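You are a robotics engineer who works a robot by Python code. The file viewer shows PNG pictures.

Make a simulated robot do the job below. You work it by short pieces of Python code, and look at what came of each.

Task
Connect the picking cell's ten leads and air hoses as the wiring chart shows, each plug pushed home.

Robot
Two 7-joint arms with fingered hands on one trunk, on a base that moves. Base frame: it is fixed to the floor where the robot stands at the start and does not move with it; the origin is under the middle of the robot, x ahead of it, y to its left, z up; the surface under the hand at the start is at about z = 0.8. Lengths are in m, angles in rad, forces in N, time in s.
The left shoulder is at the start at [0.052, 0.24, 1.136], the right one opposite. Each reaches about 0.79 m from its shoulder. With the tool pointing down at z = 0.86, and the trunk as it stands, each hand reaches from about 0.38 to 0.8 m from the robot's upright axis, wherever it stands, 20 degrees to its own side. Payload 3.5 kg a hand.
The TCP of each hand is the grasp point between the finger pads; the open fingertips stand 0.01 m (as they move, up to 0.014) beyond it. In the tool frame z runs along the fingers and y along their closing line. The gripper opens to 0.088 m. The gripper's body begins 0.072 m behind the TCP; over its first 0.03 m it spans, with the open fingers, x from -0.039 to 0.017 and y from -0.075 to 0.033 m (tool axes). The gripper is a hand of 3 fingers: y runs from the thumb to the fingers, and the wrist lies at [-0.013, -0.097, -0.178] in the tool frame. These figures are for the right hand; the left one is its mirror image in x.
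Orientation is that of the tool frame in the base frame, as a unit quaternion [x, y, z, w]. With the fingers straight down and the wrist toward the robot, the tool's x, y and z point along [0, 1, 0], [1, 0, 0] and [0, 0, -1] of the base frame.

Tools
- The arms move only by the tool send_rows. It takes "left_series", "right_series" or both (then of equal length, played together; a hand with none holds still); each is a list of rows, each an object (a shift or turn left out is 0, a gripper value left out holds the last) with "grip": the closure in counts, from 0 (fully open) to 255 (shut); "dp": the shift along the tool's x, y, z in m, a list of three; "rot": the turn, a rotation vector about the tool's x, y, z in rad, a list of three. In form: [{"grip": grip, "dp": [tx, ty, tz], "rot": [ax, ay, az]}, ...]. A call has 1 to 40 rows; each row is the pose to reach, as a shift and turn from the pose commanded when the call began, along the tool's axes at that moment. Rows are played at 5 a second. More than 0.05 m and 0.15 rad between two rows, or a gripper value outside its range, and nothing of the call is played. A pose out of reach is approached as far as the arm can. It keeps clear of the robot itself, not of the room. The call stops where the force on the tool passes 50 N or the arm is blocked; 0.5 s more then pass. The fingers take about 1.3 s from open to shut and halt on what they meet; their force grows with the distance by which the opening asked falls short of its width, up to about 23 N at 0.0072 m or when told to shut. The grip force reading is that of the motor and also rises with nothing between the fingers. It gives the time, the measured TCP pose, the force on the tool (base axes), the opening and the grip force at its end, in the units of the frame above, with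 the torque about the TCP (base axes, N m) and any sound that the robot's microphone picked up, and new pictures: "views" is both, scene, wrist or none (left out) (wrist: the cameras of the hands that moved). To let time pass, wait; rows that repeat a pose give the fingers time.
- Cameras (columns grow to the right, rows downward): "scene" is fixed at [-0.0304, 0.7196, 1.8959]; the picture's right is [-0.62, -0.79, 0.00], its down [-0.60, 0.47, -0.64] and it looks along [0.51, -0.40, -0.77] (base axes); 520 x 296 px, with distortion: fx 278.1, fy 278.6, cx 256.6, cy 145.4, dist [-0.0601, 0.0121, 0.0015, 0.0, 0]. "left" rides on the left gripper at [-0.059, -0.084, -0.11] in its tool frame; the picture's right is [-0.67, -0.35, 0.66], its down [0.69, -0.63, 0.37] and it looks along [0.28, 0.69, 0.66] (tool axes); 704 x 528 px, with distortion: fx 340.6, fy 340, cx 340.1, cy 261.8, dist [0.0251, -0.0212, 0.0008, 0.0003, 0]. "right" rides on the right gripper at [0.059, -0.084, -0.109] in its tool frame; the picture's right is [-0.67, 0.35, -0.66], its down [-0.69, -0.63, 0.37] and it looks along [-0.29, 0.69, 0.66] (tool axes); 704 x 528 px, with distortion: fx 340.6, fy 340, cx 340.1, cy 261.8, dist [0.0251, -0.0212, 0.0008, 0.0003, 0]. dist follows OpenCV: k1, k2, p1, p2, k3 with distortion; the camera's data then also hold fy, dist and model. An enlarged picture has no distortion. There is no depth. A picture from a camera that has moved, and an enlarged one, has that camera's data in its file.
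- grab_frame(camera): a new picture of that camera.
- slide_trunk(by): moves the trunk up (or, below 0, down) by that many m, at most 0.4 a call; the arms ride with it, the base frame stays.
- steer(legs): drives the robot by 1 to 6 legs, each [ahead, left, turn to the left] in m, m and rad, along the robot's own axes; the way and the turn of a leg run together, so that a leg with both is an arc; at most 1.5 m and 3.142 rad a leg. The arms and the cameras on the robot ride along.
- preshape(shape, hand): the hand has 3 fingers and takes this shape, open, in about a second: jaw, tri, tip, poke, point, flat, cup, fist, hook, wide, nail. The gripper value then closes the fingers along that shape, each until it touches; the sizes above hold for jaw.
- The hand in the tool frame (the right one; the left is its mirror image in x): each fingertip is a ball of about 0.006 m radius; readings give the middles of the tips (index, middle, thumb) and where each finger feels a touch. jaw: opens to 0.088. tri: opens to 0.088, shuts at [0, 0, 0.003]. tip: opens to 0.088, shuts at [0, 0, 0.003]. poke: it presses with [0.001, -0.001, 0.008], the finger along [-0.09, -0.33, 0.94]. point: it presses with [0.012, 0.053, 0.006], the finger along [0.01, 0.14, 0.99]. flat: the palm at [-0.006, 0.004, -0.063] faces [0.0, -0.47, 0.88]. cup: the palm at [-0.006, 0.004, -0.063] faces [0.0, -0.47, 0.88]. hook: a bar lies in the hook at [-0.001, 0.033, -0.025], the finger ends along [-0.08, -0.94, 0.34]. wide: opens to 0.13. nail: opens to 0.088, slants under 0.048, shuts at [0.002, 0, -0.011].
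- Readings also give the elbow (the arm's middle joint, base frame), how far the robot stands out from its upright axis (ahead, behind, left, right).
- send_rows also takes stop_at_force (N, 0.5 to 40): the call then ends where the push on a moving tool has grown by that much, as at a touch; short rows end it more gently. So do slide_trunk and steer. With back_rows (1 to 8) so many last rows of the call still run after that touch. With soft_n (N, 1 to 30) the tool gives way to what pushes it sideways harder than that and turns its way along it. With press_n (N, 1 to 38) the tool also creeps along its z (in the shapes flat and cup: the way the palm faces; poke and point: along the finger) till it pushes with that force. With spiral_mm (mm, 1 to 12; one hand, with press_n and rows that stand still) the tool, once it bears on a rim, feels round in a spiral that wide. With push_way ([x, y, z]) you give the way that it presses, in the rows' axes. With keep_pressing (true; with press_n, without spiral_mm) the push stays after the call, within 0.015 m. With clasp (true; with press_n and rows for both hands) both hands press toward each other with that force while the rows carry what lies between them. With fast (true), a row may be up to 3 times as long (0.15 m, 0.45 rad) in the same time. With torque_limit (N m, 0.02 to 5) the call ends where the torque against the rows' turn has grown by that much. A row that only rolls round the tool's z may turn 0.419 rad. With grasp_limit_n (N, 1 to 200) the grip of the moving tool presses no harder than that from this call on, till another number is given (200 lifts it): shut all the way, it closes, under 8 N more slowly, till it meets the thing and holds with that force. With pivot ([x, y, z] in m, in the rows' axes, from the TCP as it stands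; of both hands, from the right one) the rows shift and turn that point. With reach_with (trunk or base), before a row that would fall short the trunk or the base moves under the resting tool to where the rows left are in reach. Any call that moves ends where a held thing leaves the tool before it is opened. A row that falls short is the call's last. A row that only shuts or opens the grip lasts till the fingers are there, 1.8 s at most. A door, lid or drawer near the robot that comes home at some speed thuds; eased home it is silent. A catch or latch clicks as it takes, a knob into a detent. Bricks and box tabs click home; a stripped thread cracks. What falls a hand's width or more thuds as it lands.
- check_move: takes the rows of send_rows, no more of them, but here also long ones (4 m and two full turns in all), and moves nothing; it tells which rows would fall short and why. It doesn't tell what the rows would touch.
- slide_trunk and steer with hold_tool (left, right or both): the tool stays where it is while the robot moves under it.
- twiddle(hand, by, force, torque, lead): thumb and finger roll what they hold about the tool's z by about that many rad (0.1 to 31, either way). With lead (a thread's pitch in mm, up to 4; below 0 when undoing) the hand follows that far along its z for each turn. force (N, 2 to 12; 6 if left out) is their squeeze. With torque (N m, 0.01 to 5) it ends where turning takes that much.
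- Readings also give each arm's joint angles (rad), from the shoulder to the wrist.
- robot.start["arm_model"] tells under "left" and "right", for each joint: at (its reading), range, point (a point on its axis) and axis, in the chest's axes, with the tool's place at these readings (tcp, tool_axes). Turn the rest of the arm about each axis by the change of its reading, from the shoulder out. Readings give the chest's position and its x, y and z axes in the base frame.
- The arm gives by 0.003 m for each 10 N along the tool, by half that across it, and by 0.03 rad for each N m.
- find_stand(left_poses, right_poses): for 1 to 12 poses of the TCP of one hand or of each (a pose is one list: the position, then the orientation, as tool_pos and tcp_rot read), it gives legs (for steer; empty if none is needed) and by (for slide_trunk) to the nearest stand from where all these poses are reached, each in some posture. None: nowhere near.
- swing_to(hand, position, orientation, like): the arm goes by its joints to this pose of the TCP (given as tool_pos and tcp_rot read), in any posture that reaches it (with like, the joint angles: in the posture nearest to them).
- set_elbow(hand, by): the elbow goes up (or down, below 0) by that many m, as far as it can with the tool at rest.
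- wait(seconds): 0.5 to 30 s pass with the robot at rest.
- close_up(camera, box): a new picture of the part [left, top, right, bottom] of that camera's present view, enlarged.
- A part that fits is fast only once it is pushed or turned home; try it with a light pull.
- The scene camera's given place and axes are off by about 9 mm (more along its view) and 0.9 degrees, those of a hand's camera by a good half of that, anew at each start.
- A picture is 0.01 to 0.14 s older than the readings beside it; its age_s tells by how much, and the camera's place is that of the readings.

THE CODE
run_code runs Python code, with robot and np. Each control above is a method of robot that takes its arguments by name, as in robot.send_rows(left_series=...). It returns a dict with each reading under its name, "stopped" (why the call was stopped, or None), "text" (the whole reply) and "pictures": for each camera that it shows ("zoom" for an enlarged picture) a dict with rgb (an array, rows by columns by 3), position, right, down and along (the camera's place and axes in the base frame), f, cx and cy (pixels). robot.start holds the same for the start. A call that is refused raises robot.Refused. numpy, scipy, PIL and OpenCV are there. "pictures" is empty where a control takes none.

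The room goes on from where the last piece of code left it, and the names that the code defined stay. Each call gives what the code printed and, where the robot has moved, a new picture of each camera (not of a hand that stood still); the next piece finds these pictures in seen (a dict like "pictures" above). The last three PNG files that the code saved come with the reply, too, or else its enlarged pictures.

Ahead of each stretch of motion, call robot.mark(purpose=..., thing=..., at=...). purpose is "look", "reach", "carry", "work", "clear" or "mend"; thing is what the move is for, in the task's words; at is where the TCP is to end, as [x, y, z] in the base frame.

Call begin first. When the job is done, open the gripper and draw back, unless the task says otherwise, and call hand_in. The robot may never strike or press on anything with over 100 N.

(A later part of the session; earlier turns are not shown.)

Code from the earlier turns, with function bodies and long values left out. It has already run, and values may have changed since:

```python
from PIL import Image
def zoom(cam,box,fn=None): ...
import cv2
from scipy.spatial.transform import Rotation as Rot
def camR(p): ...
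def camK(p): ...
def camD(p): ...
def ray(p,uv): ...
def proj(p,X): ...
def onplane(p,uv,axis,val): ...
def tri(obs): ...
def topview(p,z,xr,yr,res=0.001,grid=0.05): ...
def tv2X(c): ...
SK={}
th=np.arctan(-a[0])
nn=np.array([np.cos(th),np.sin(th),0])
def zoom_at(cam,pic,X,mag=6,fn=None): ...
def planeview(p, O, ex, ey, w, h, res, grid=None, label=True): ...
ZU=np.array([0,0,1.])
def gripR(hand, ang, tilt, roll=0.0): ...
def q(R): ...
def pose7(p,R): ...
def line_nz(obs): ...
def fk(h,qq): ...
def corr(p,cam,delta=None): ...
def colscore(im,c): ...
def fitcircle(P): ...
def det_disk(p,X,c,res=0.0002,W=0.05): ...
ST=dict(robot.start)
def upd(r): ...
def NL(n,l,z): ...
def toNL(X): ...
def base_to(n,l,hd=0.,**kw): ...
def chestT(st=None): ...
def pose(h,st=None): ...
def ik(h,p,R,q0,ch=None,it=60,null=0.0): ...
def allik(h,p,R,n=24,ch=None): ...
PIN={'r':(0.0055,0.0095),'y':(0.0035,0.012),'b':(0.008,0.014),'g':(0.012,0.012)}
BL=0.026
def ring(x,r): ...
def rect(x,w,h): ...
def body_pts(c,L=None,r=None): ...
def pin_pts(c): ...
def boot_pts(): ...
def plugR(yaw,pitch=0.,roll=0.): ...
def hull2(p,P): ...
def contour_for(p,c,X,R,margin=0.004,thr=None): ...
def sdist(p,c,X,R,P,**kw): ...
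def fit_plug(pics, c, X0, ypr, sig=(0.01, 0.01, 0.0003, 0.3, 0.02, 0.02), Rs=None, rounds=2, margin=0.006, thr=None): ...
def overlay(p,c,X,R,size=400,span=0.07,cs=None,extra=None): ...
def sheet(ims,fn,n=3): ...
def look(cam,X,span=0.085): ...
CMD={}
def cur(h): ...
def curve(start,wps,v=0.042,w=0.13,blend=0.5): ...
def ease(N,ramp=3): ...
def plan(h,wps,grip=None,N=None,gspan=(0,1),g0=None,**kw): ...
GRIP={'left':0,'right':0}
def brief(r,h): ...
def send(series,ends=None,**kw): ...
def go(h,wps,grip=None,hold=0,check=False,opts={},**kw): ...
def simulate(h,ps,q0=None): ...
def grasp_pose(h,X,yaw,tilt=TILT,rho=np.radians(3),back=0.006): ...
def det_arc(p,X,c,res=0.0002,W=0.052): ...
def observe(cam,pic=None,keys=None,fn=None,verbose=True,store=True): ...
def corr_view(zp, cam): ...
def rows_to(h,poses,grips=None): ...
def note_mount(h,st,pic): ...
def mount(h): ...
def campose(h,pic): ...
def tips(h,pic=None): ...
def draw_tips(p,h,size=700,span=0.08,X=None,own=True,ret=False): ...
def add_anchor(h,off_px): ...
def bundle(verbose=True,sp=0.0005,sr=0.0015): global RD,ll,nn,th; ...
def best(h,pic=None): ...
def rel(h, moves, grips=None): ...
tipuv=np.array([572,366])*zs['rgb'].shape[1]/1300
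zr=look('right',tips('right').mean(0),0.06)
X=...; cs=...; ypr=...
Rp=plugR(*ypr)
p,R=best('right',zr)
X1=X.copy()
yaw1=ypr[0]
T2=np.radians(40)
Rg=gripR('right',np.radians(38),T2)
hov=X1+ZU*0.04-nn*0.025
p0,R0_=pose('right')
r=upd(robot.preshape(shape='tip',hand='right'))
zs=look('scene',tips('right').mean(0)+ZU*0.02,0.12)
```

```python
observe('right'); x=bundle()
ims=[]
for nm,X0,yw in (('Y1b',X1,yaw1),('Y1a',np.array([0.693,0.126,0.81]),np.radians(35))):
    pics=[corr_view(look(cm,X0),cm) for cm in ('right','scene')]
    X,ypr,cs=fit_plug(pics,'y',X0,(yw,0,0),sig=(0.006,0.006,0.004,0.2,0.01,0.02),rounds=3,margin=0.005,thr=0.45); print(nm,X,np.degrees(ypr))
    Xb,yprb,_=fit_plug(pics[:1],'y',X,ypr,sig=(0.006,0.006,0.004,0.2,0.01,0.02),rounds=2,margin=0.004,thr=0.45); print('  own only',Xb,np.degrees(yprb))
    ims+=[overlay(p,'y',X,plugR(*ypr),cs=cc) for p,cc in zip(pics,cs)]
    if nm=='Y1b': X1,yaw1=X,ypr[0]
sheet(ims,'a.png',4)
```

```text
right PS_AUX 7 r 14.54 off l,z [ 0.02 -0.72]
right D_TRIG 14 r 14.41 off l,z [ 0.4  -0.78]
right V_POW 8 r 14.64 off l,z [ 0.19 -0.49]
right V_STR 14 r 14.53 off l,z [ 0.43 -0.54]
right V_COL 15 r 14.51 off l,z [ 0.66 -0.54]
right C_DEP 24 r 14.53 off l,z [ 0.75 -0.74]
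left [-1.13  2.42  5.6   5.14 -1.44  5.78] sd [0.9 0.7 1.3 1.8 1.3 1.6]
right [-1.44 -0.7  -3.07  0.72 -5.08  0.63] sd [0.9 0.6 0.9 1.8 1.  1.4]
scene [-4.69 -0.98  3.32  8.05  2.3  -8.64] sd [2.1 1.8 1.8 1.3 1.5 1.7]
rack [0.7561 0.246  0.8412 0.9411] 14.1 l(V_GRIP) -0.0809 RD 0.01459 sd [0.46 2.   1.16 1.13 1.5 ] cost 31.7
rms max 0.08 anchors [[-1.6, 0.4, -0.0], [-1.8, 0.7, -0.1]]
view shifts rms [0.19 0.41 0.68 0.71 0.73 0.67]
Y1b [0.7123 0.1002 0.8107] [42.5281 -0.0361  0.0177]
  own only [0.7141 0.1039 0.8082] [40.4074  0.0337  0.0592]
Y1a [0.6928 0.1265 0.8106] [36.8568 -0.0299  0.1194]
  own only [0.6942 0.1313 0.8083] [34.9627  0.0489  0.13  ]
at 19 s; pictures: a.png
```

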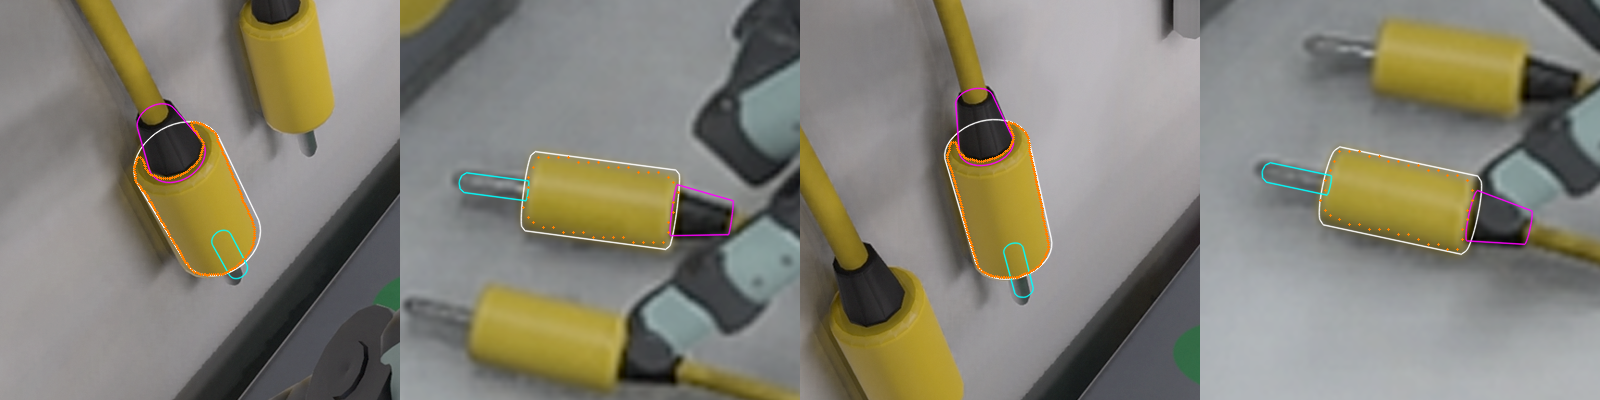

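```python
from scipy.ndimage import map_coordinates
def contour_for(p,c,X,R,margin=0.004,thr=None):
    s=cv2.GaussianBlur(colscore(p['rgb'],c),(0,0),1.0); V,_=hull2(p,X+body_pts(c)@R.T)
    ppm=p['f']/((X-p['position'])@p['along'])
    m0=np.zeros(s.shape,np.uint8); cv2.fillConvexPoly(m0,V.round().astype(np.int32),1)
    if m0.sum()<30: return None
    m1=(cv2.distanceTransform(1-m0,cv2.DIST_L2,3)<margin*ppm).astype(np.uint8)
    hi=np.percentile(s[m0>0],85); ro=s[(m1>0)&(m0==0)]; lo=max(np.percentile(ro,35),0) if len(ro) else 0
    if hi-lo<15: return None
    t=lo+(thr or 0.4)*(hi-lo); m=((s>t)&(m1>0)).astype(np.uint8)
    n,lab,st,ce=cv2.connectedComponentsWithStats(m); out=[]
    inner=cv2.erode(m1,np.ones((5,5),np.uint8),borderValue=0)
    for i in range(1,n):
        a=(lab==i); ov=(a&(m0>0)).sum()
        if ov<0.3*a.sum() or ov<(0.002*ppm)**2: continue
        for cs in cv2.findContours(a.astype(np.uint8),cv2.RETR_EXTERNAL,cv2.CHAIN_APPROX_NONE)[0]:
            P=cs[:,0]; P=P[inner[P[:,1],P[:,0]]>0]; out.append(P.astype(float))
    if not out: return None
    P=np.vstack(out); P=P[::max(1,len(P)//250)]
    if len(P)<8: return None
    gy,gx=np.gradient(cv2.GaussianBlur(s,(0,0),max(1.0,0.0003*ppm))); G=-np.stack([gx,gy],-1)[P[:,1].astype(int),P[:,0].astype(int)]; G/=np.linalg.norm(G,axis=1,keepdims=True)+1e-9
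    w=max(2.0,0.0009*ppm); ts=np.arange(-w,w+0.26,0.25); Q=P[:,None]+ts[None,:,None]*G[:,None]
    pr=map_coordinates(s,[Q[...,1],Q[...,0]],order=3,mode='nearest'); g=-np.gradient(pr,axis=1); j=g.argmax(1); gm=g.max(1)
    keep=gm>0.35*np.percentile(gm,70)
    return (P+ts[j][:,None]*G)[keep],ppm
def sdist(p,c,X,R,P,**kw):
    V,E=hull2(p,X+body_pts(c,**kw)@R.T); return (P@E[:,:2].T+E[:,2]).max(1)
ims=[]
for nm,X0,yw in (('Y1b',X1,yaw1),('Y1a',np.array([0.693,0.126,0.81]),np.radians(35))):
    pics=[corr_view(look(cm,X0),cm) for cm in ('right','scene')]
    X,ypr,cs=fit_plug(pics,'y',X0,(yw,0,0),sig=(0.006,0.006,0.004,0.2,0.01,0.02),rounds=3,margin=0.005); print(nm,X,np.degrees(ypr))
    Xb,yprb,_=fit_plug(pics[:1],'y',X,ypr,sig=(0.006,0.006,0.004,0.2,0.01,0.02),rounds=2,margin=0.004); print('  own only',Xb,np.degrees(yprb))
    ims+=[overlay(p,'y',X,plugR(*ypr),cs=cc) for p,cc in zip(pics,cs)]
    if nm=='Y1b': X1,yaw1=X,ypr[0]
sheet(ims,'a.png',4)
```

```text
Y1b [0.7124 0.1    0.8102] [40.7332 -0.0351 -0.0931]
  own only [0.7129 0.1013 0.8095] [40.2475 -0.013  -0.0829]
Y1a [0.6928 0.1262 0.8104] [35.6937 -0.1426  0.1112]
  own only [0.6934 0.1284 0.8095] [34.878  -0.1239  0.1087]
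at 19 s; pictures: a.png
```

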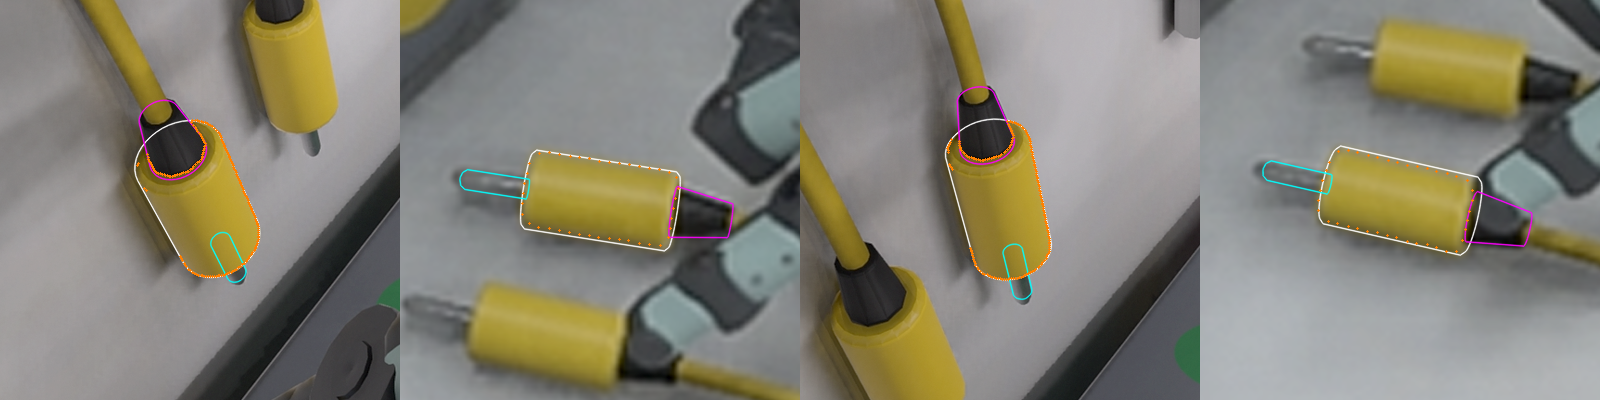

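```python
ZT=0.803; ZA=0.810; GOPEN=191
def pinch_pose(h,X,yaw,tilt=T2,back=0.003):
    R=gripR(h,yaw,tilt); a=np.array([np.cos(yaw),np.sin(yaw),0]); p=X-a*back; p[2]=ZT+0.0085
    return p,R
pg,Rg=pinch_pose('right',np.array([0.7125,0.1004,0.81]),np.radians(40.5))
robot.mark(purpose='reach',thing='yellow lead plug',at=[float(v) for v in pg])
CMD['right']=best('right')
rows,ps=plan('right',[(pg+ZU*0.03,Rg),(pg+ZU*0.004,Rg)],v=0.009,grip=GOPEN,gspan=(0,0.55)); print(len(rows))
r=send({'right':rows},{'right':ps[-1]}); print(ST['right_fingertips'])
zr=look('right',pg,0.06); zs=look('scene',pg,0.09); p,R=best('right',zr); Rp=plugR(yaw1)
print('tips',np.round((p+np.array(ST['right_fingertips'])@R.T-X1)@Rp*1000,1).tolist())
sheet([overlay(zr,'y',X1,Rp,500,0.06),overlay(zs,'y',X1,Rp,500,0.08),draw_tips(zr,'right',500,0.06,pg)],'a.png')
```

```text
7
right t 21.4 stop None NL [ 0.714  -0.077   0.8153] F [ 0.   0.1 -0.4] w 0.0221 gf 0.1 elbow [ 0.48 -0.42  0.89] q [ 1.35  0.74 -0.7   1.6   1.86 -1.22 -1.02]
   > right joints allow a turn about the tool's z of: [2.094, -4.538]
   err [ 1.2  0.5 -0.2] [-1.1  0.6 -5.8]
[[-0.0006, 0.0165, 0.0032], [-0.0083, -0.0035, -0.039], [0.0002, -0.0168, 0.0023]]
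tips [[0.3, 17.0, 2.9], [-21.0, -2.8, 40.3], [-1.2, -16.3, 3.1]]
at 21 s; pictures: scene, right, a.png
```

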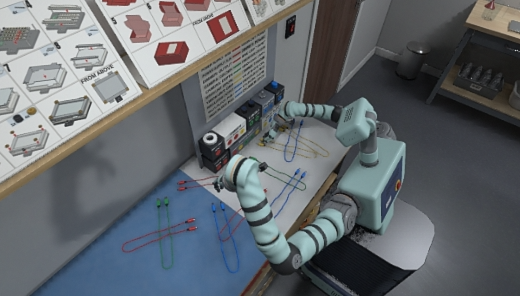

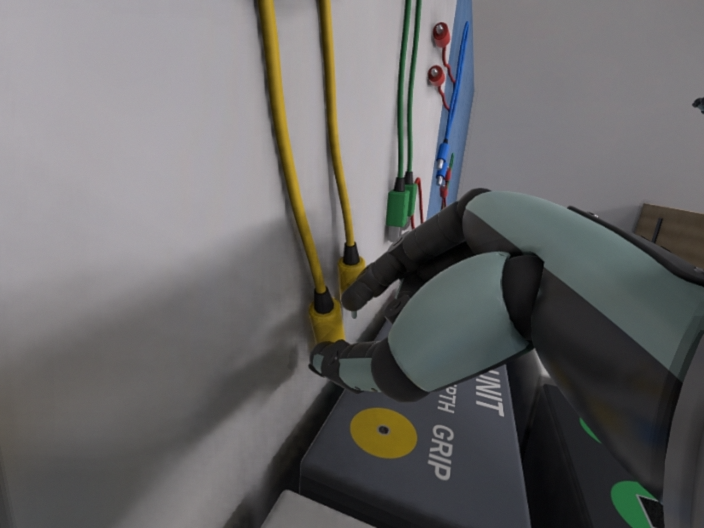

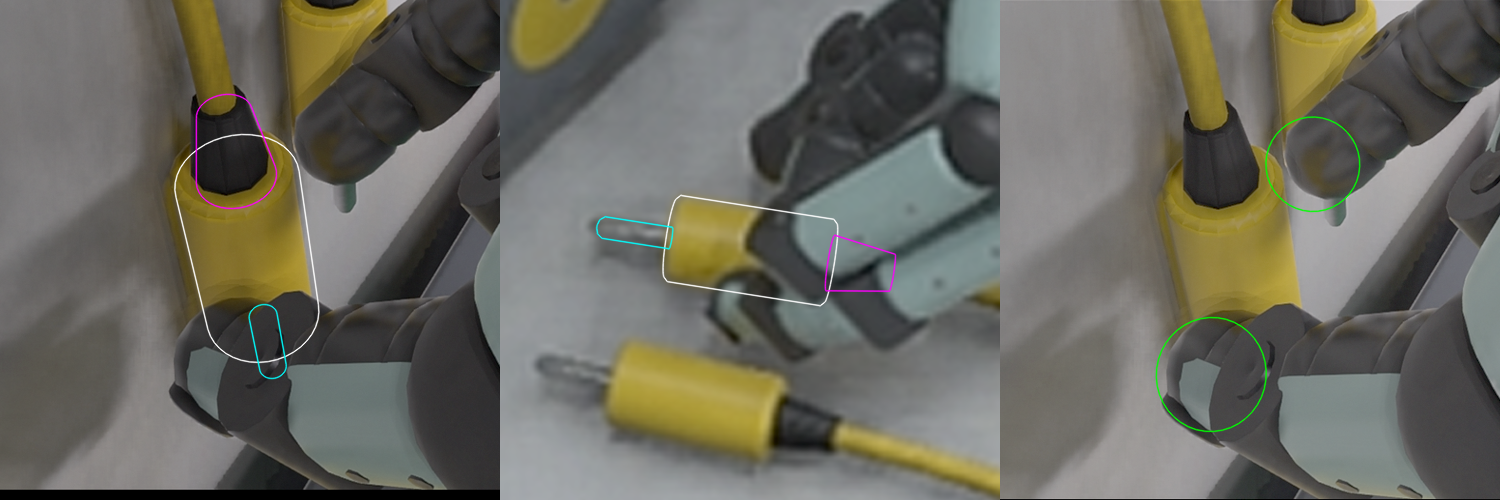

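```python
def tw(h,d): return [float(x) for x in pose(h)[1].T@d]
r=send({'right':rel('right',[np.zeros(3)]*8,[None,None,None,None,205,225,255,255])},press_n=2.5,push_way=tw('right',-ZU),grasp_limit_n=12)
print(ST['right_fingertips'])
pics=[look(cm,X1,0.07) for cm in ('right','scene')]
X,ypr,cs=fit_plug(pics,'y',X1,(yaw1,0,0),sig=(0.003,0.003,0.003,0.15,0.15,0.02),rounds=3,margin=0.004); Rp=plugR(*ypr); print(X,np.degrees(ypr))
p,R=best('right',pics[0]); print(p,' tips',np.round((p+np.array(ST['right_fingertips'])@R.T-X)@Rp*1000,1).tolist(), 'touch',ST.get('right_touch'))
sheet([overlay(pics[0],'y',X,Rp,500,0.06,cs=cs[0]),overlay(pics[1],'y',X,Rp,500,0.08,cs=cs[1]),draw_tips(pics[0],'right',500,0.06,pg)],'a.png')
```

```text
right t 24.2 stop None NL [ 0.7122 -0.0772  0.8093] F [-0.1 -0.3  1.9] w 0.0146 gf 11.5 elbow [ 0.48 -0.42  0.88] q [ 1.34  0.73 -0.7   1.59  1.84 -1.22 -1.03]
   > left_mean force: [0.03, 0.02, -0.09]
   > right_mean force: [0.17, 0.0, 0.77]
   > right_touch: [[0.0005, 0.0072, 0.0035], -, [0.0001, -0.0059, 0.0018]]
   > right joints allow a turn about the tool's z of: [2.094, -4.538]
[[0.0019, 0.0112, 0.0022], [-0.0064, -0.0033, -0.047], [-0.0001, -0.0104, 0.0008]]
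[0.7109 0.1    0.8085] [ 25.9441 -10.0134  -0.0878]
[0.7089 0.0987 0.8096]  tips [[-4.8, 10.5, -2.7], [-32.9, -9.8, 36.0], [0.6, -10.3, 0.6]] touch [[0.0005, 0.0072, 0.0035], None, [0.0001, -0.0059, 0.0018]]
at 24 s; pictures: scene, right, a.png
```

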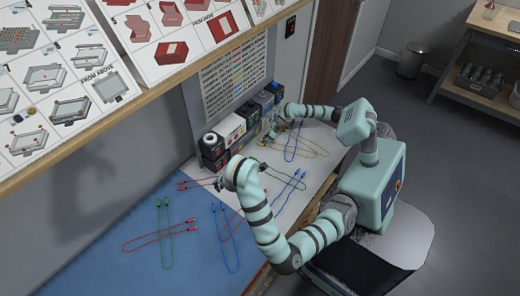

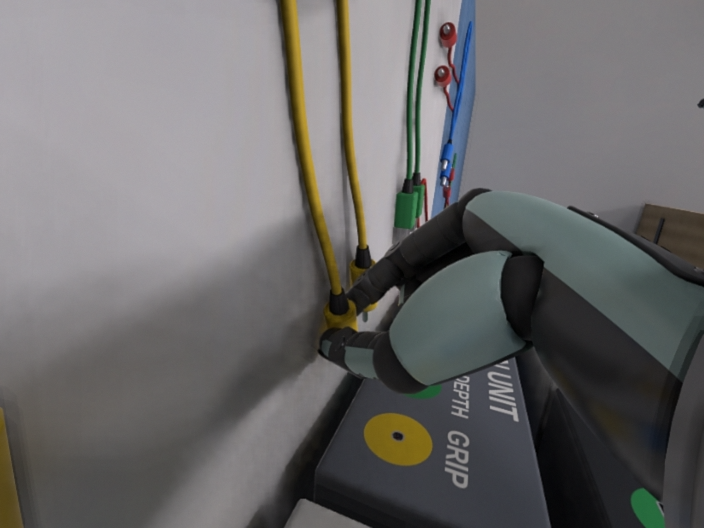

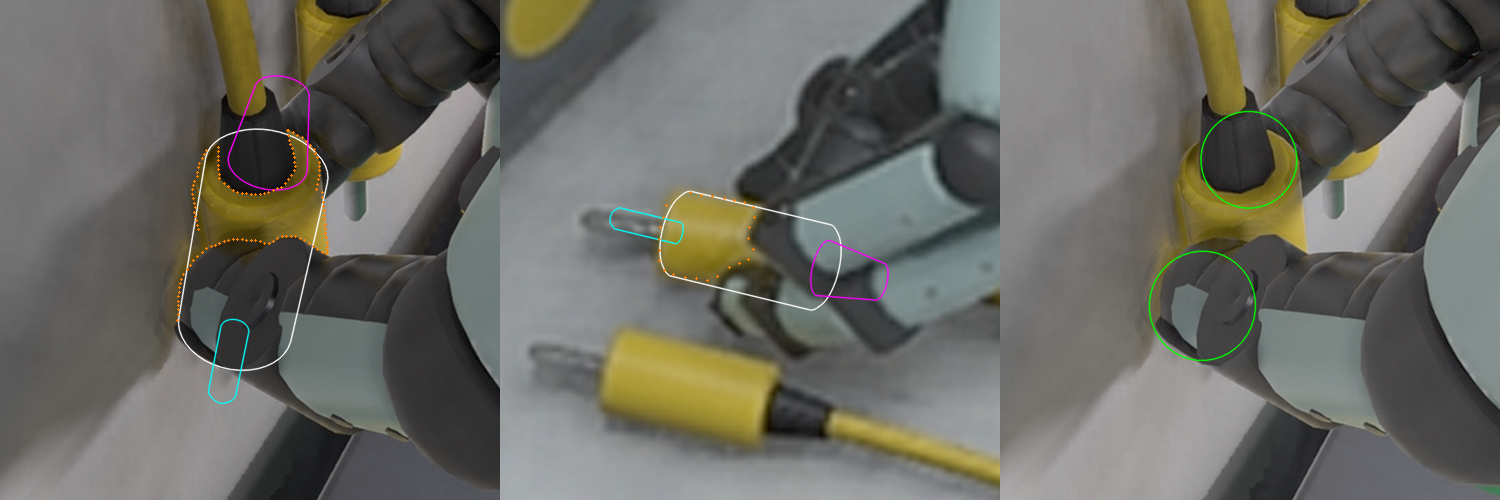

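```python
def front(h,k,gap,c,roll=0.,tilt=T2,back=0.003):
    return SK[k]-nn*(gap+PIN[c][1]+BL/2+back),gripR(h,th,tilt,roll)
PIN['y']=(0.0035,0.013)
pf,Rf=front('right','B_COIL',0.015,'y')
robot.mark(purpose='carry',thing='yellow lead plug to VALVE BLOCK: COIL',at=[float(v) for v in pf])
CMD['right']=p0,R0_=best('right')
r=go('right',[(p0+ZU*0.035-nn*0.006,R0_),(pf,Rf)],v=0.02); print(ST['right_fingertips'],ST.get('right_touch'))
p,R=best('right'); X0=p+nn*0.003
pics=[look(cm,X0+nn*0.005,0.075) for cm in ('right','scene')]
X,ypr,cs=fit_plug(pics,'y',X0,(th,0,0),sig=(0.003,0.003,0.003,0.15,0.15,0.02),rounds=3,margin=0.004); Rp=plugR(*ypr); print(toNL(X-p),np.degrees(ypr-[th,0,0]))
sheet([overlay(pics[0],'y',X,Rp,600,0.06,cs=cs[0]),overlay(pics[1],'y',X,Rp,600,0.1,cs=cs[1],extra=[SK['B_COIL']])],'a.png')
```

```text
right t 26.2 stop None NL [ 0.7131 -0.151   0.8408] F [ 0.2  0.1 -0.3] w 0.0146 gf 11.8 elbow [ 0.45 -0.48  0.9 ] q [ 1.3   0.96 -0.68  1.88  1.48 -1.16 -0.41]
   > right_touch: [[0.0006, 0.0073, 0.0027], -, [0.0013, -0.0061, 0.0028]]
   > right joints allow a turn about the tool's z of: [2.443, -4.014]
   err [ 1.   0.8 -0.4] [ 5.7 -0.3  8. ]
[[0.0019, 0.0112, 0.0022], [-0.007, -0.0027, -0.0488], [-0.0001, -0.0104, 0.0008]] [[0.0006, 0.0073, 0.0027], None, [0.0013, -0.0061, 0.0028]]
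[ 0.0026  0.0003 -0.0004] [-5.7399  4.5651 -0.0218]
at 26 s; pictures: scene, right, a.png
```

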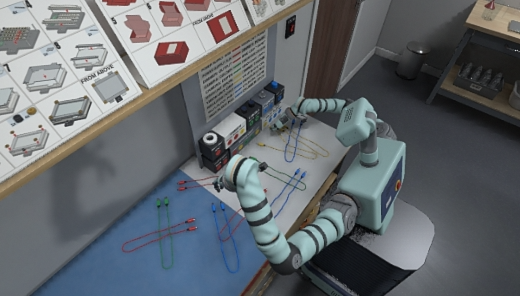

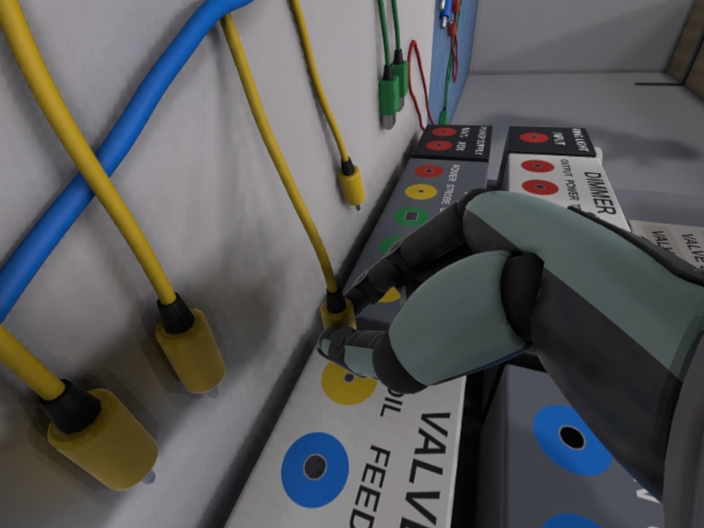

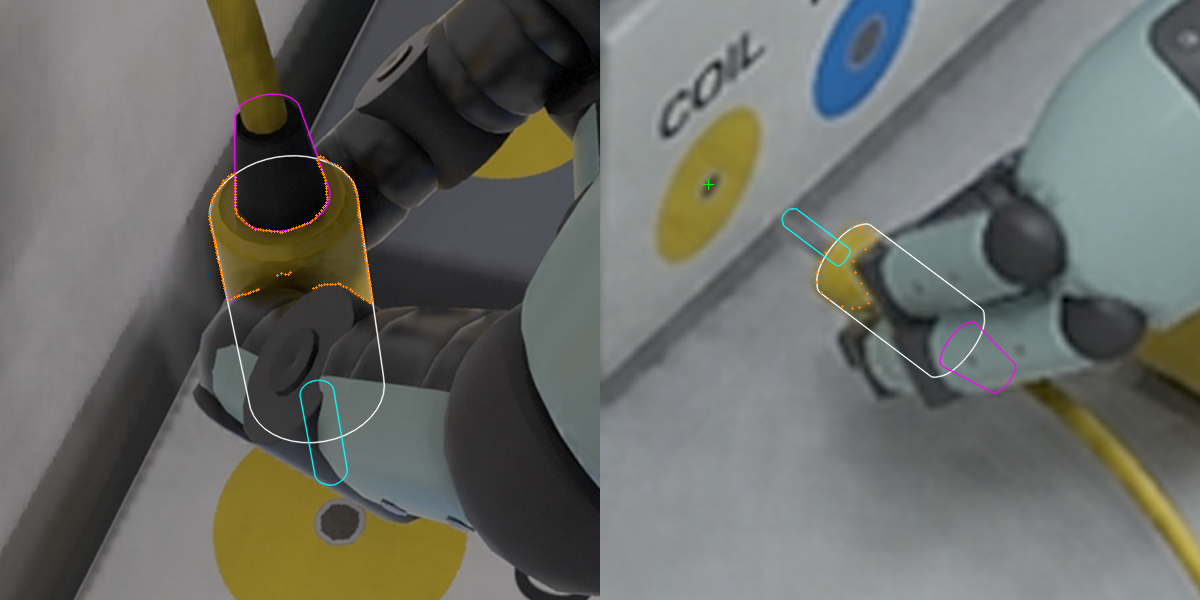

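```python
observe('right'); x=bundle()
def pinview(p,X,R,c,k=None,size=600,span=0.05,draw=True):
    T=X+R@np.array([BL/2+PIN[c][1]*0.6,0,0]); uv=proj(p,T)[0]; ppm=p['f']/((T-p['position'])@p['along']); kk=size/(span*ppm)
    M=np.array([[kk,0,size/2-kk*uv[0]],[0,kk,size/2-kk*uv[1]]]); im=cv2.warpAffine(p['rgb'],M,(size,size),flags=cv2.INTER_CUBIC)
    im=(255*np.clip((im/255.)**0.8*1.1,0,1)).astype(np.uint8); f=lambda V:((V*kk+M[:,2])*16).round().astype(np.int32)
    if draw:
        for P,col in ((body_pts(c),(255,255,255)),(pin_pts(c),(0,255,255))):
            V,_=hull2(p,X+P@R.T); cv2.polylines(im,[f(V)],True,col,1,cv2.LINE_AA,4)
        if k:
            v=f(proj(p,SK[k]))[0]; cv2.drawMarker(im,(int(v[0]//16),int(v[1]//16)),(0,255,0),cv2.MARKER_CROSS,10,1)
    return im,M
def avg_look(cam,X,span=0.075,n=1):
    ps=[look(cam,X,span) for i in range(n)]; p=dict(ps[0]); p['rgb']=np.mean([a['rgb'] for a in ps],0).round().astype(np.uint8); return p
pics=[corr_view(look('right',X0+nn*0.005,0.075),'right'),avg_look('scene',X0+nn*0.02,n=4)]
X,ypr,cs=fit_plug(pics,'y',X,ypr,sig=(0.003,0.003,0.003,0.15,0.15,0.02),rounds=2,margin=0.003); Rp=plugR(*ypr); print(toNL(X),np.degrees(ypr-[th,0,0]),toNL(SK['B_COIL']))
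Xo,ypro,cso=fit_plug(pics[:1],'y',X,ypr,sig=(0.003,0.003,0.003,0.15,0.15,0.02),rounds=2,margin=0.003); print(toNL(Xo),np.degrees(ypro-[th,0,0]))
sheet([pinview(pics[1],X,Rp,'y','B_COIL',draw=False)[0],pinview(pics[1],X,Rp,'y','B_COIL')[0]],'a.png')
```

```text
right RL_IN 24 r 14.77 off l,z [4.59 0.03]
right PS_MAIN 24 r 14.79 off l,z [ 5.02 -0.83]
right PS_AUX 24 r 14.78 off l,z [ 4.25 -0.79]
right D_OUT 24 r 14.7 off l,z [ 3.65 -0.  ]
right D_POW 24 r 14.66 off l,z [ 3.13 -0.03]
right V_POW 24 r 14.77 off l,z [ 3.41 -0.76]
right V_STR 24 r 14.71 off l,z [ 2.96 -0.76]
right V_COL 24 r 14.69 off l,z [ 2.51 -0.73]
right V_DEP 9 r 14.89 off l,z [ 2.13 -0.48]
right B_COIL 15 r 14.62 off l,z [ 1.17 -0.66]
right B_FEED 24 r 14.64 off l,z [ 1.07 -0.63]
right Y_OPEN 17 r 14.65 off l,z [ 1.22 -0.2 ]
left [-0.87  2.66  6.01  4.98 -1.5   5.63] sd [0.9 0.7 1.2 1.6 1.3 1.4]
right [-1.84 -0.57 -2.7   0.59 -5.13  0.54] sd [0.8 0.5 0.8 1.5 0.8 1.1]
scene [-4.64 -0.57  3.71  8.01  2.16 -8.84] sd [2.  1.6 1.7 1.1 1.5 1.5]
rack [0.7561 0.2462 0.8406 0.9406] 14.11 l(V_GRIP) -0.0809 RD 0.01458 sd [0.43 1.72 0.99 0.98 1.24] cost 36.0
rms max 0.08 anchors [[-1.2, 0.3, -0.0], [-2.1, 0.5, -0.1]]
view shifts rms [0.18 0.44 0.66 0.87 0.72 0.63]
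[ 0.716  -0.152   0.8397] [-1.8523  2.1733 -0.0518] [ 0.7561 -0.1518  0.8406]
[ 0.7165 -0.1515  0.8395] [-1.9253  2.4995 -0.0634]
at 26 s; pictures: a.png
```

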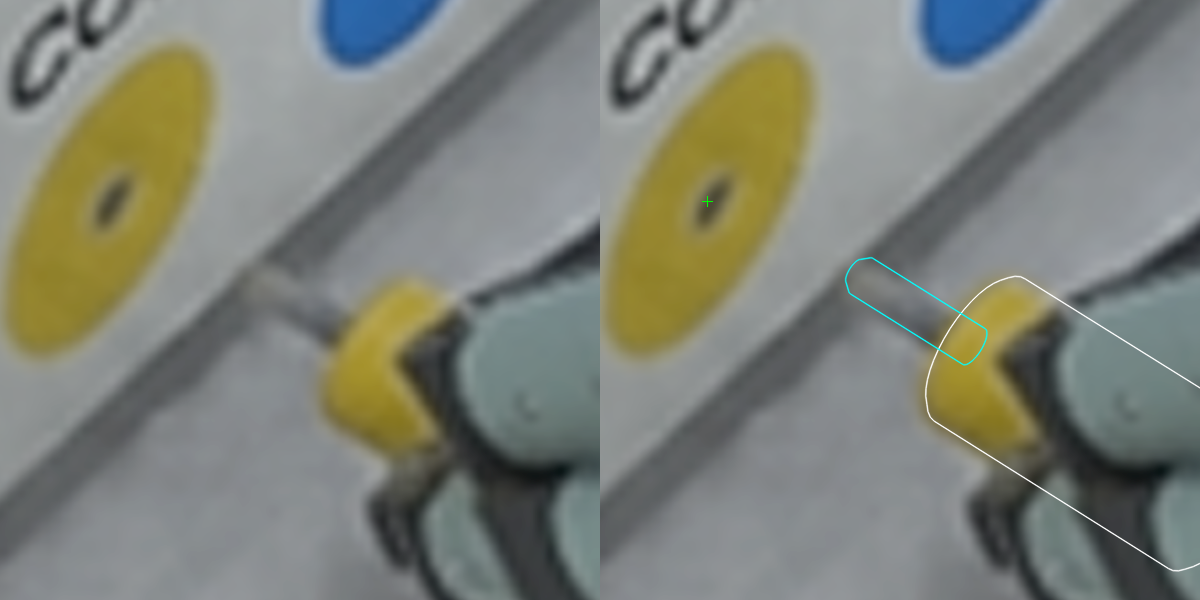

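```python
def aim(h,X,ypr,c,k,depths,square=True):
    # hand poses that put the pin tip at the given depths (negative: gap) on the socket's axis
    p,R=pose(h); Rp=plugR(*ypr); T=X+Rp@np.array([BL/2+PIN[c][1],0,0]); a=Rp[:,0]
    if c=='g': W=plugR(th)@Rp.T
    else:
        w=np.cross(a,nn); W=Rot.from_rotvec(w/max(np.linalg.norm(w),1e-9)*np.arcsin(np.linalg.norm(w))).as_matrix()
    if not square: W=np.eye(3)
    return p,R,T,W
def insert_rows(h,X,ypr,c,k,depths,pb=None):
    p,R,T,W=aim(h,X,ypr,c,k,depths); pb=p if pb is None else pb
    w=Rot.from_matrix(W).as_rotvec(); mv=[]; g0=(T-SK[k])@nn; n0=max(1,int(np.ceil(np.linalg.norm(w)/0.05)),2)
    for i,d in enumerate(depths):
        u=min(1,(i+1)/n0); Wi=Rot.from_rotvec(w*u).as_matrix()
        Ti=(1-u)*(T+nn*(d-g0))+u*(SK[k]+nn*d)
        mv.append((Ti+Wi@(pb-T)-pb,w*u))
    return rel(h,mv)
robot.mark(purpose='work',thing='yellow lead plug into VALVE BLOCK: COIL',at=[float(v) for v in SK['B_COIL']-nn*0.016])
pb=best('right')[0]
rows=insert_rows('right',X,ypr,'y','B_COIL',[-0.011,-0.007,-0.004,-0.002,-0.0005,0.001,0.0025,0.004,0.0055,0.007],pb)
r=send({'right':rows},stop_at_force=4.0); print(ST['right_fingertips'],ST.get('right_touch'))
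def inhand_view(h,X,R,c,k,cams):
    ims=[]
    for cm in cams:
        p=avg_look(cm,X+nn*0.01,0.08,3 if cm=='scene' else 1)
        ims.append(overlay(p,c,X,R,600,0.07,extra=[SK[k]]))
    sheet(ims,'a.png')
pa=best('right')[0]; print(toNL(pa-pb))
inhand_view('right',X+pa-pb,plugR(th),'y','B_COIL',('right','scene'))
```

```text
right t 28.9 stop stopped in row 10 (right hand): the force on the tool changed by as much as was asked; the commanded pose now lies on the row's line, as far along as the tool got NL [ 0.7318 -0.1533  0.8414] F [-1.2 -0.5 -0.2] w 0.0125 gf 12.4 elbow [ 0.46 -0.47  0.91] q [ 1.34  0.92 -0.69  1.76  1.58 -1.17 -0.52]
   > right_touch: [[0.0007, 0.0069, 0.0032], -, [0.0012, -0.0063, 0.0033]]
   > right joints allow a turn about the tool's z of: [2.618, -3.84]
   > stopped in row 10 (right hand): the force on the tool changed by as much as was asked; the commanded pose now lies on the row's line, as far along as the tool got
[[0.0008, 0.0104, 0.0027], [-0.007, -0.0027, -0.0488], [0.0001, -0.0111, 0.0021]] [[0.0007, 0.0069, 0.0032], None, [0.0012, -0.0063, 0.0033]]
[ 0.0181 -0.0012  0.0007]
at 29 s; pictures: scene, right, a.png
```

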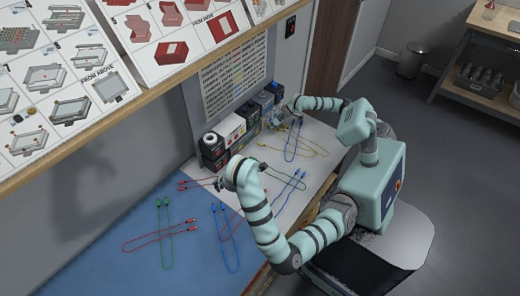

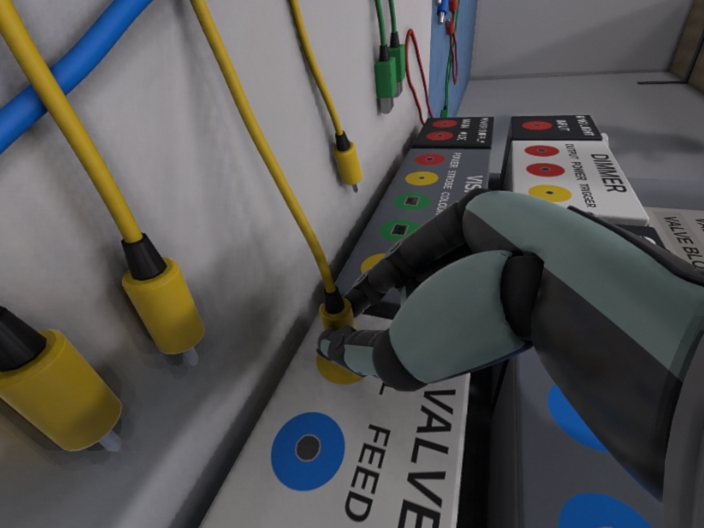

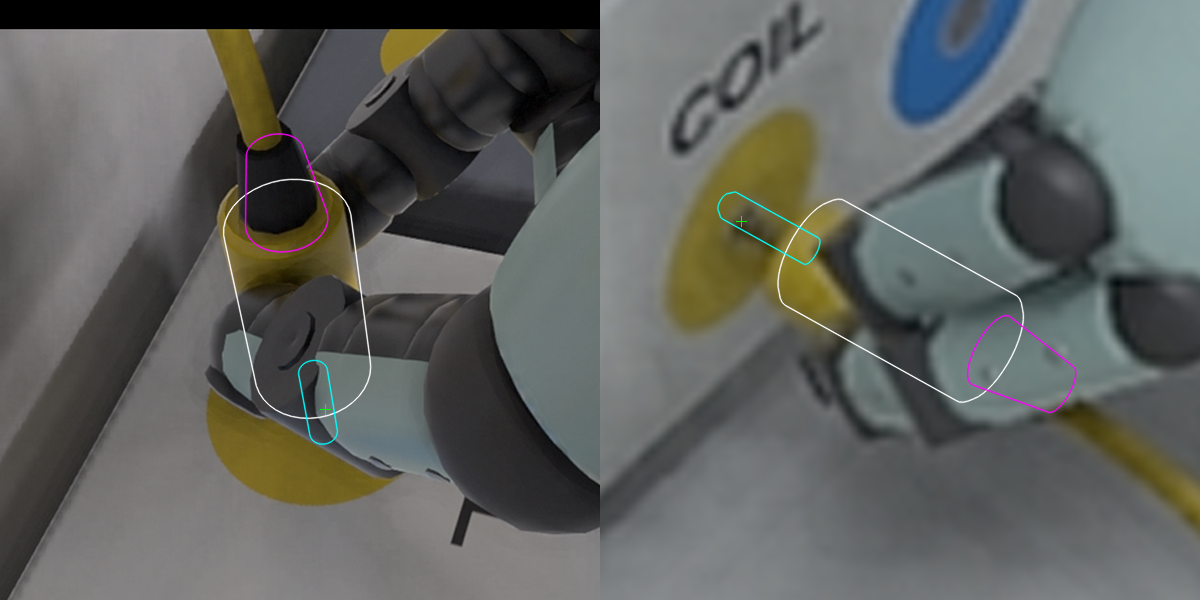

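```python
r=send({'right':rel('right',[np.zeros(3)]*10,[255]*10)},press_n=12,push_way=tw('right',nn),grasp_limit_n=16); print(ST['right_fingertips'],ST.get('right_touch'))
print(toNL(best('right')[0]))
Xh=SK['B_COIL']-nn*BL/2
inhand_view('right',Xh,plugR(th),'y','B_COIL',('right','scene'))
```

```text
right t 31.3 stop None NL [ 0.7388 -0.1515  0.8428] F [-9.1  0.8  1. ] w 0.0113 gf 15.8 elbow [ 0.46 -0.46  0.91] q [ 1.35  0.91 -0.69  1.72  1.6  -1.17 -0.54]
   > left_mean force: [-0.13, 0.01, 0.0]
   > right_mean force: [-6.96, -1.57, 0.11]
   > right_touch: [[0.0013, 0.0074, 0.0035], -, [0.0018, -0.0059, 0.0023]]
   > right joints allow a turn about the tool's z of: [2.618, -3.84]
[[0.0008, 0.0104, 0.0027], [-0.007, -0.0027, -0.0488], [0.0007, -0.0087, 0.0022]] [[0.0013, 0.0074, 0.0035], None, [0.0018, -0.0059, 0.0023]]
[ 0.7383 -0.1513  0.8423]
at 31 s; pictures: scene, right, a.png
```

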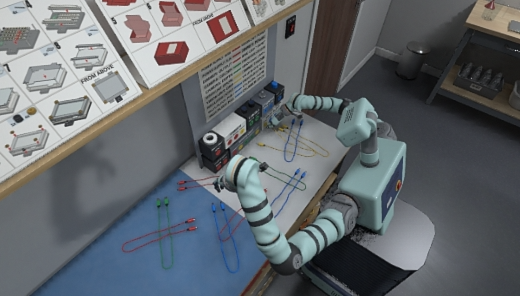

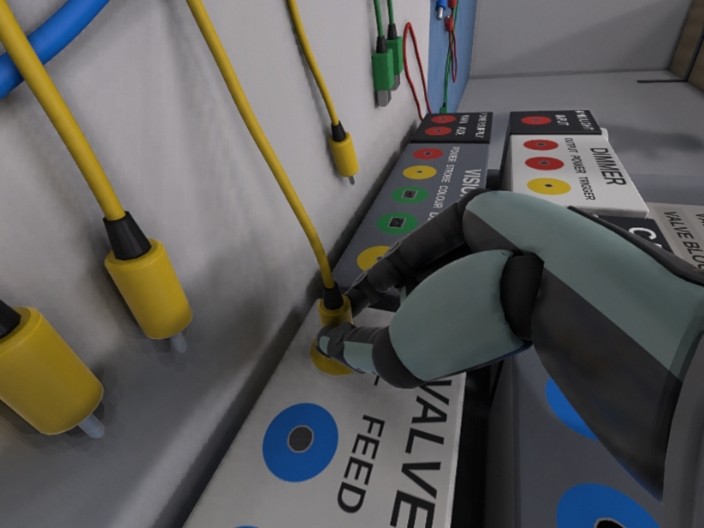

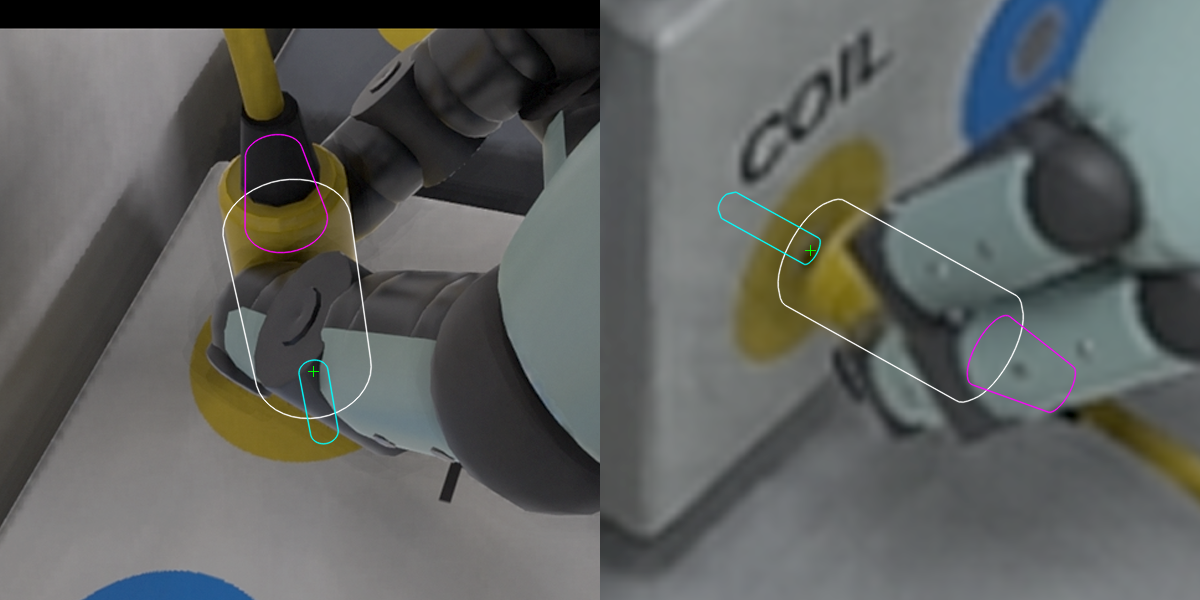

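```python
r=send({'right':rel('right',[np.zeros(3)]*8,[255]*8)},press_n=18,push_way=tw('right',nn),grasp_limit_n=20); print(ST['right_fingertips'],ST.get('right_touch')); print(r['text'])
print(toNL(best('right')[0]))
inhand_view('right',Xh,plugR(th),'y','B_COIL',('right','scene'))
```

```text
right t 33.0 stop None NL [ 0.7428 -0.1508  0.8436] F [-14.4  -1.    0.6] w 0.0114 gf 20.3 elbow [ 0.46 -0.46  0.91] q [ 1.36  0.9  -0.69  1.69  1.61 -1.17 -0.56]
   > left_mean force: [0.09, 0.16, -0.04]
   > right_mean force: [-10.94, -2.67, 0.43]
   > right_touch: [[0.0015, 0.0065, 0.0025], -, [0.0021, -0.0065, 0.0032]]
   > right joints allow a turn about the tool's z of: [2.618, -3.84]
   > heard: snap
[[0.0011, 0.0102, 0.0022], [-0.007, -0.0027, -0.0488], [0.0024, -0.0086, 0.0016]] [[0.0015, 0.0065, 0.0025], None, [0.0021, -0.0065, 0.0032]]
clock: 33.0
left_tool_pos: [0.3729, 0.5045, 1.1284]
left_tcp_rot: [0.611, 0.786, -0.074, -0.058]
left_ft_force: [0.9, 0.3, 0.4]
left_mean force: [0.09, 0.16, -0.04]
left_ft_torque: [-0.02, 0.01, -0.04]
left_width: 0.0878
left_gripper_force: 0.0
left_shape: jaw
left_fingertips: [[-0.0045, 0.0495, 0.0018], [0.0094, 0.0495, 0.0023], [-0.0008, -0.0497, 0.0012]]
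left_joint angles: [-0.112, 1.932, 1.375, 1.449, 2.89, -2.656, 1.358]
left_elbow: [0.1276, 0.4916, 1.0993]
right_tool_pos: [0.7572, 0.0348, 0.8436]
right_tcp_rot: [-0.131, 0.937, 0.049, 0.321]
right_ft_force: [-13.7, -4.5, 0.6]
right_mean force: [-10.94, -2.67, 0.43]
right_ft_torque: [-0.04, 0.04, 0.0]
right_width: 0.0114
right_gripper_force: 20.3
right_shape: tip
right_fingertips: [[0.0011, 0.0102, 0.0022], [-0.007, -0.0027, -0.0488], [0.0024, -0.0086, 0.0016]]
right_touch: [[0.0015, 0.0065, 0.0025], -, [0.0021, -0.0065, 0.0032]]
right_joint angles: [1.363, 0.901, -0.691, 1.691, 1.609, -1.169, -0.562]
right_elbow: [0.559, -0.3325, 0.9075]
right joints allow a turn about the tool's z of: [2.618, -3.84]
trunk travel left (down, up): [-0.085, 0.37]
robot x, y, heading: [0.0917, -0.0477, 0.255]
stands out: [0.676, 0.261, 0.576, 0.468]
chest position: [0.1669, -0.0262, 0.9906]
chest axes: [[0.9071, 0.2306, -0.3522], [-0.2466, 0.9691, -0.0006], [0.3411, 0.0874, 0.9359]]
heard: snap
[ 0.7425 -0.1515  0.8434]
at 33 s; pictures: scene, right, a.png
```

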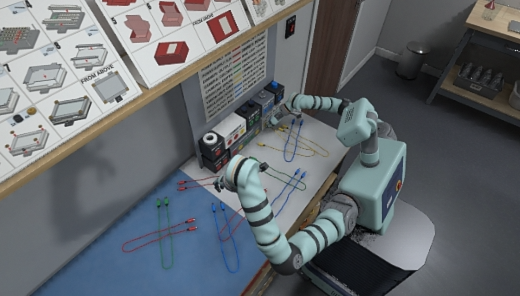

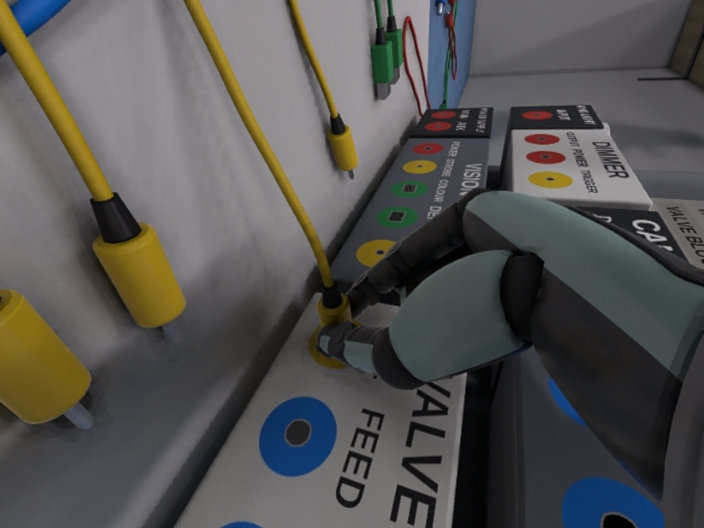

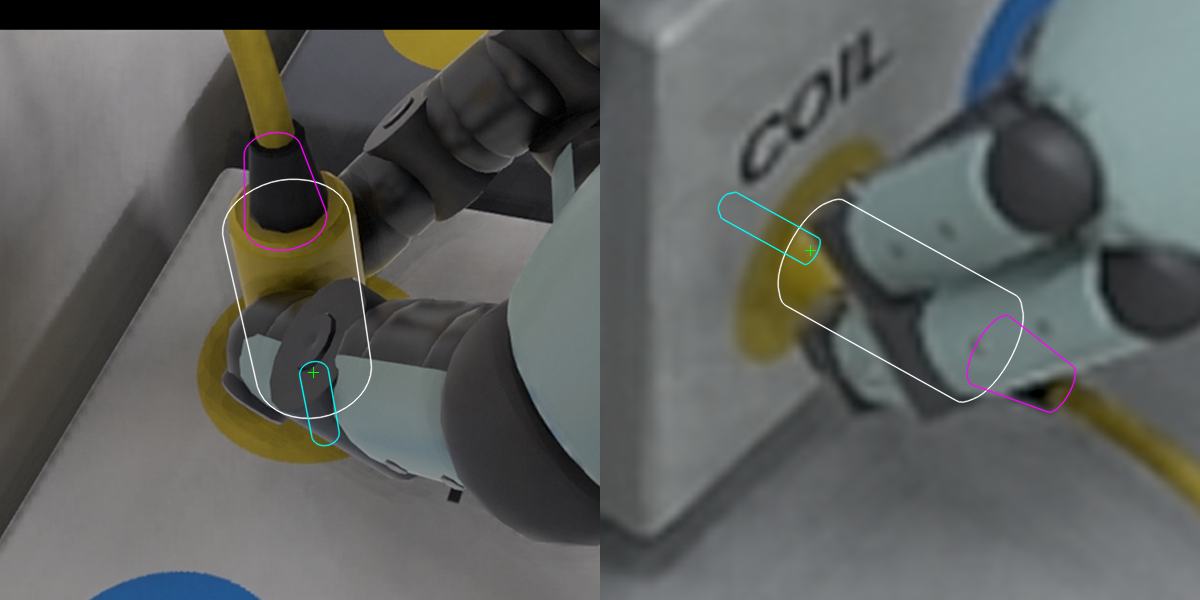

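```python
r=send({'right':rel('right',[np.zeros(3)]*7)},press_n=3,push_way=tw('right',-nn)); print(ST['right_fingertips'],ST.get('right_touch'))
print(toNL(best('right')[0]))
inhand_view('right',Xh,plugR(th),'y','B_COIL',('right','scene'))
```

```text
right t 34.6 stop None NL [ 0.7401 -0.1534  0.8415] F [4.  0.8 0. ] w 0.0105 gf 20.0 elbow [ 0.46 -0.46  0.91] q [ 1.35  0.92 -0.69  1.73  1.6  -1.17 -0.55]
   > left_mean force: [0.18, -0.09, -0.01]
   > right_mean force: [-0.07, 0.14, 1.19]
   > right_touch: [[0.0009, 0.0066, 0.003], -, [-0.0002, -0.0056, 0.0029]]
   > right joints allow a turn about the tool's z of: [2.618, -3.84]
[[0.0015, 0.0103, 0.0031], [-0.007, -0.0027, -0.0488], [-0.0021, -0.0094, 0.002]] [[0.0009, 0.0066, 0.003], None, [-0.0002, -0.0056, 0.0029]]
[ 0.7398 -0.1529  0.8412]
at 35 s; pictures: scene, right, a.png
```

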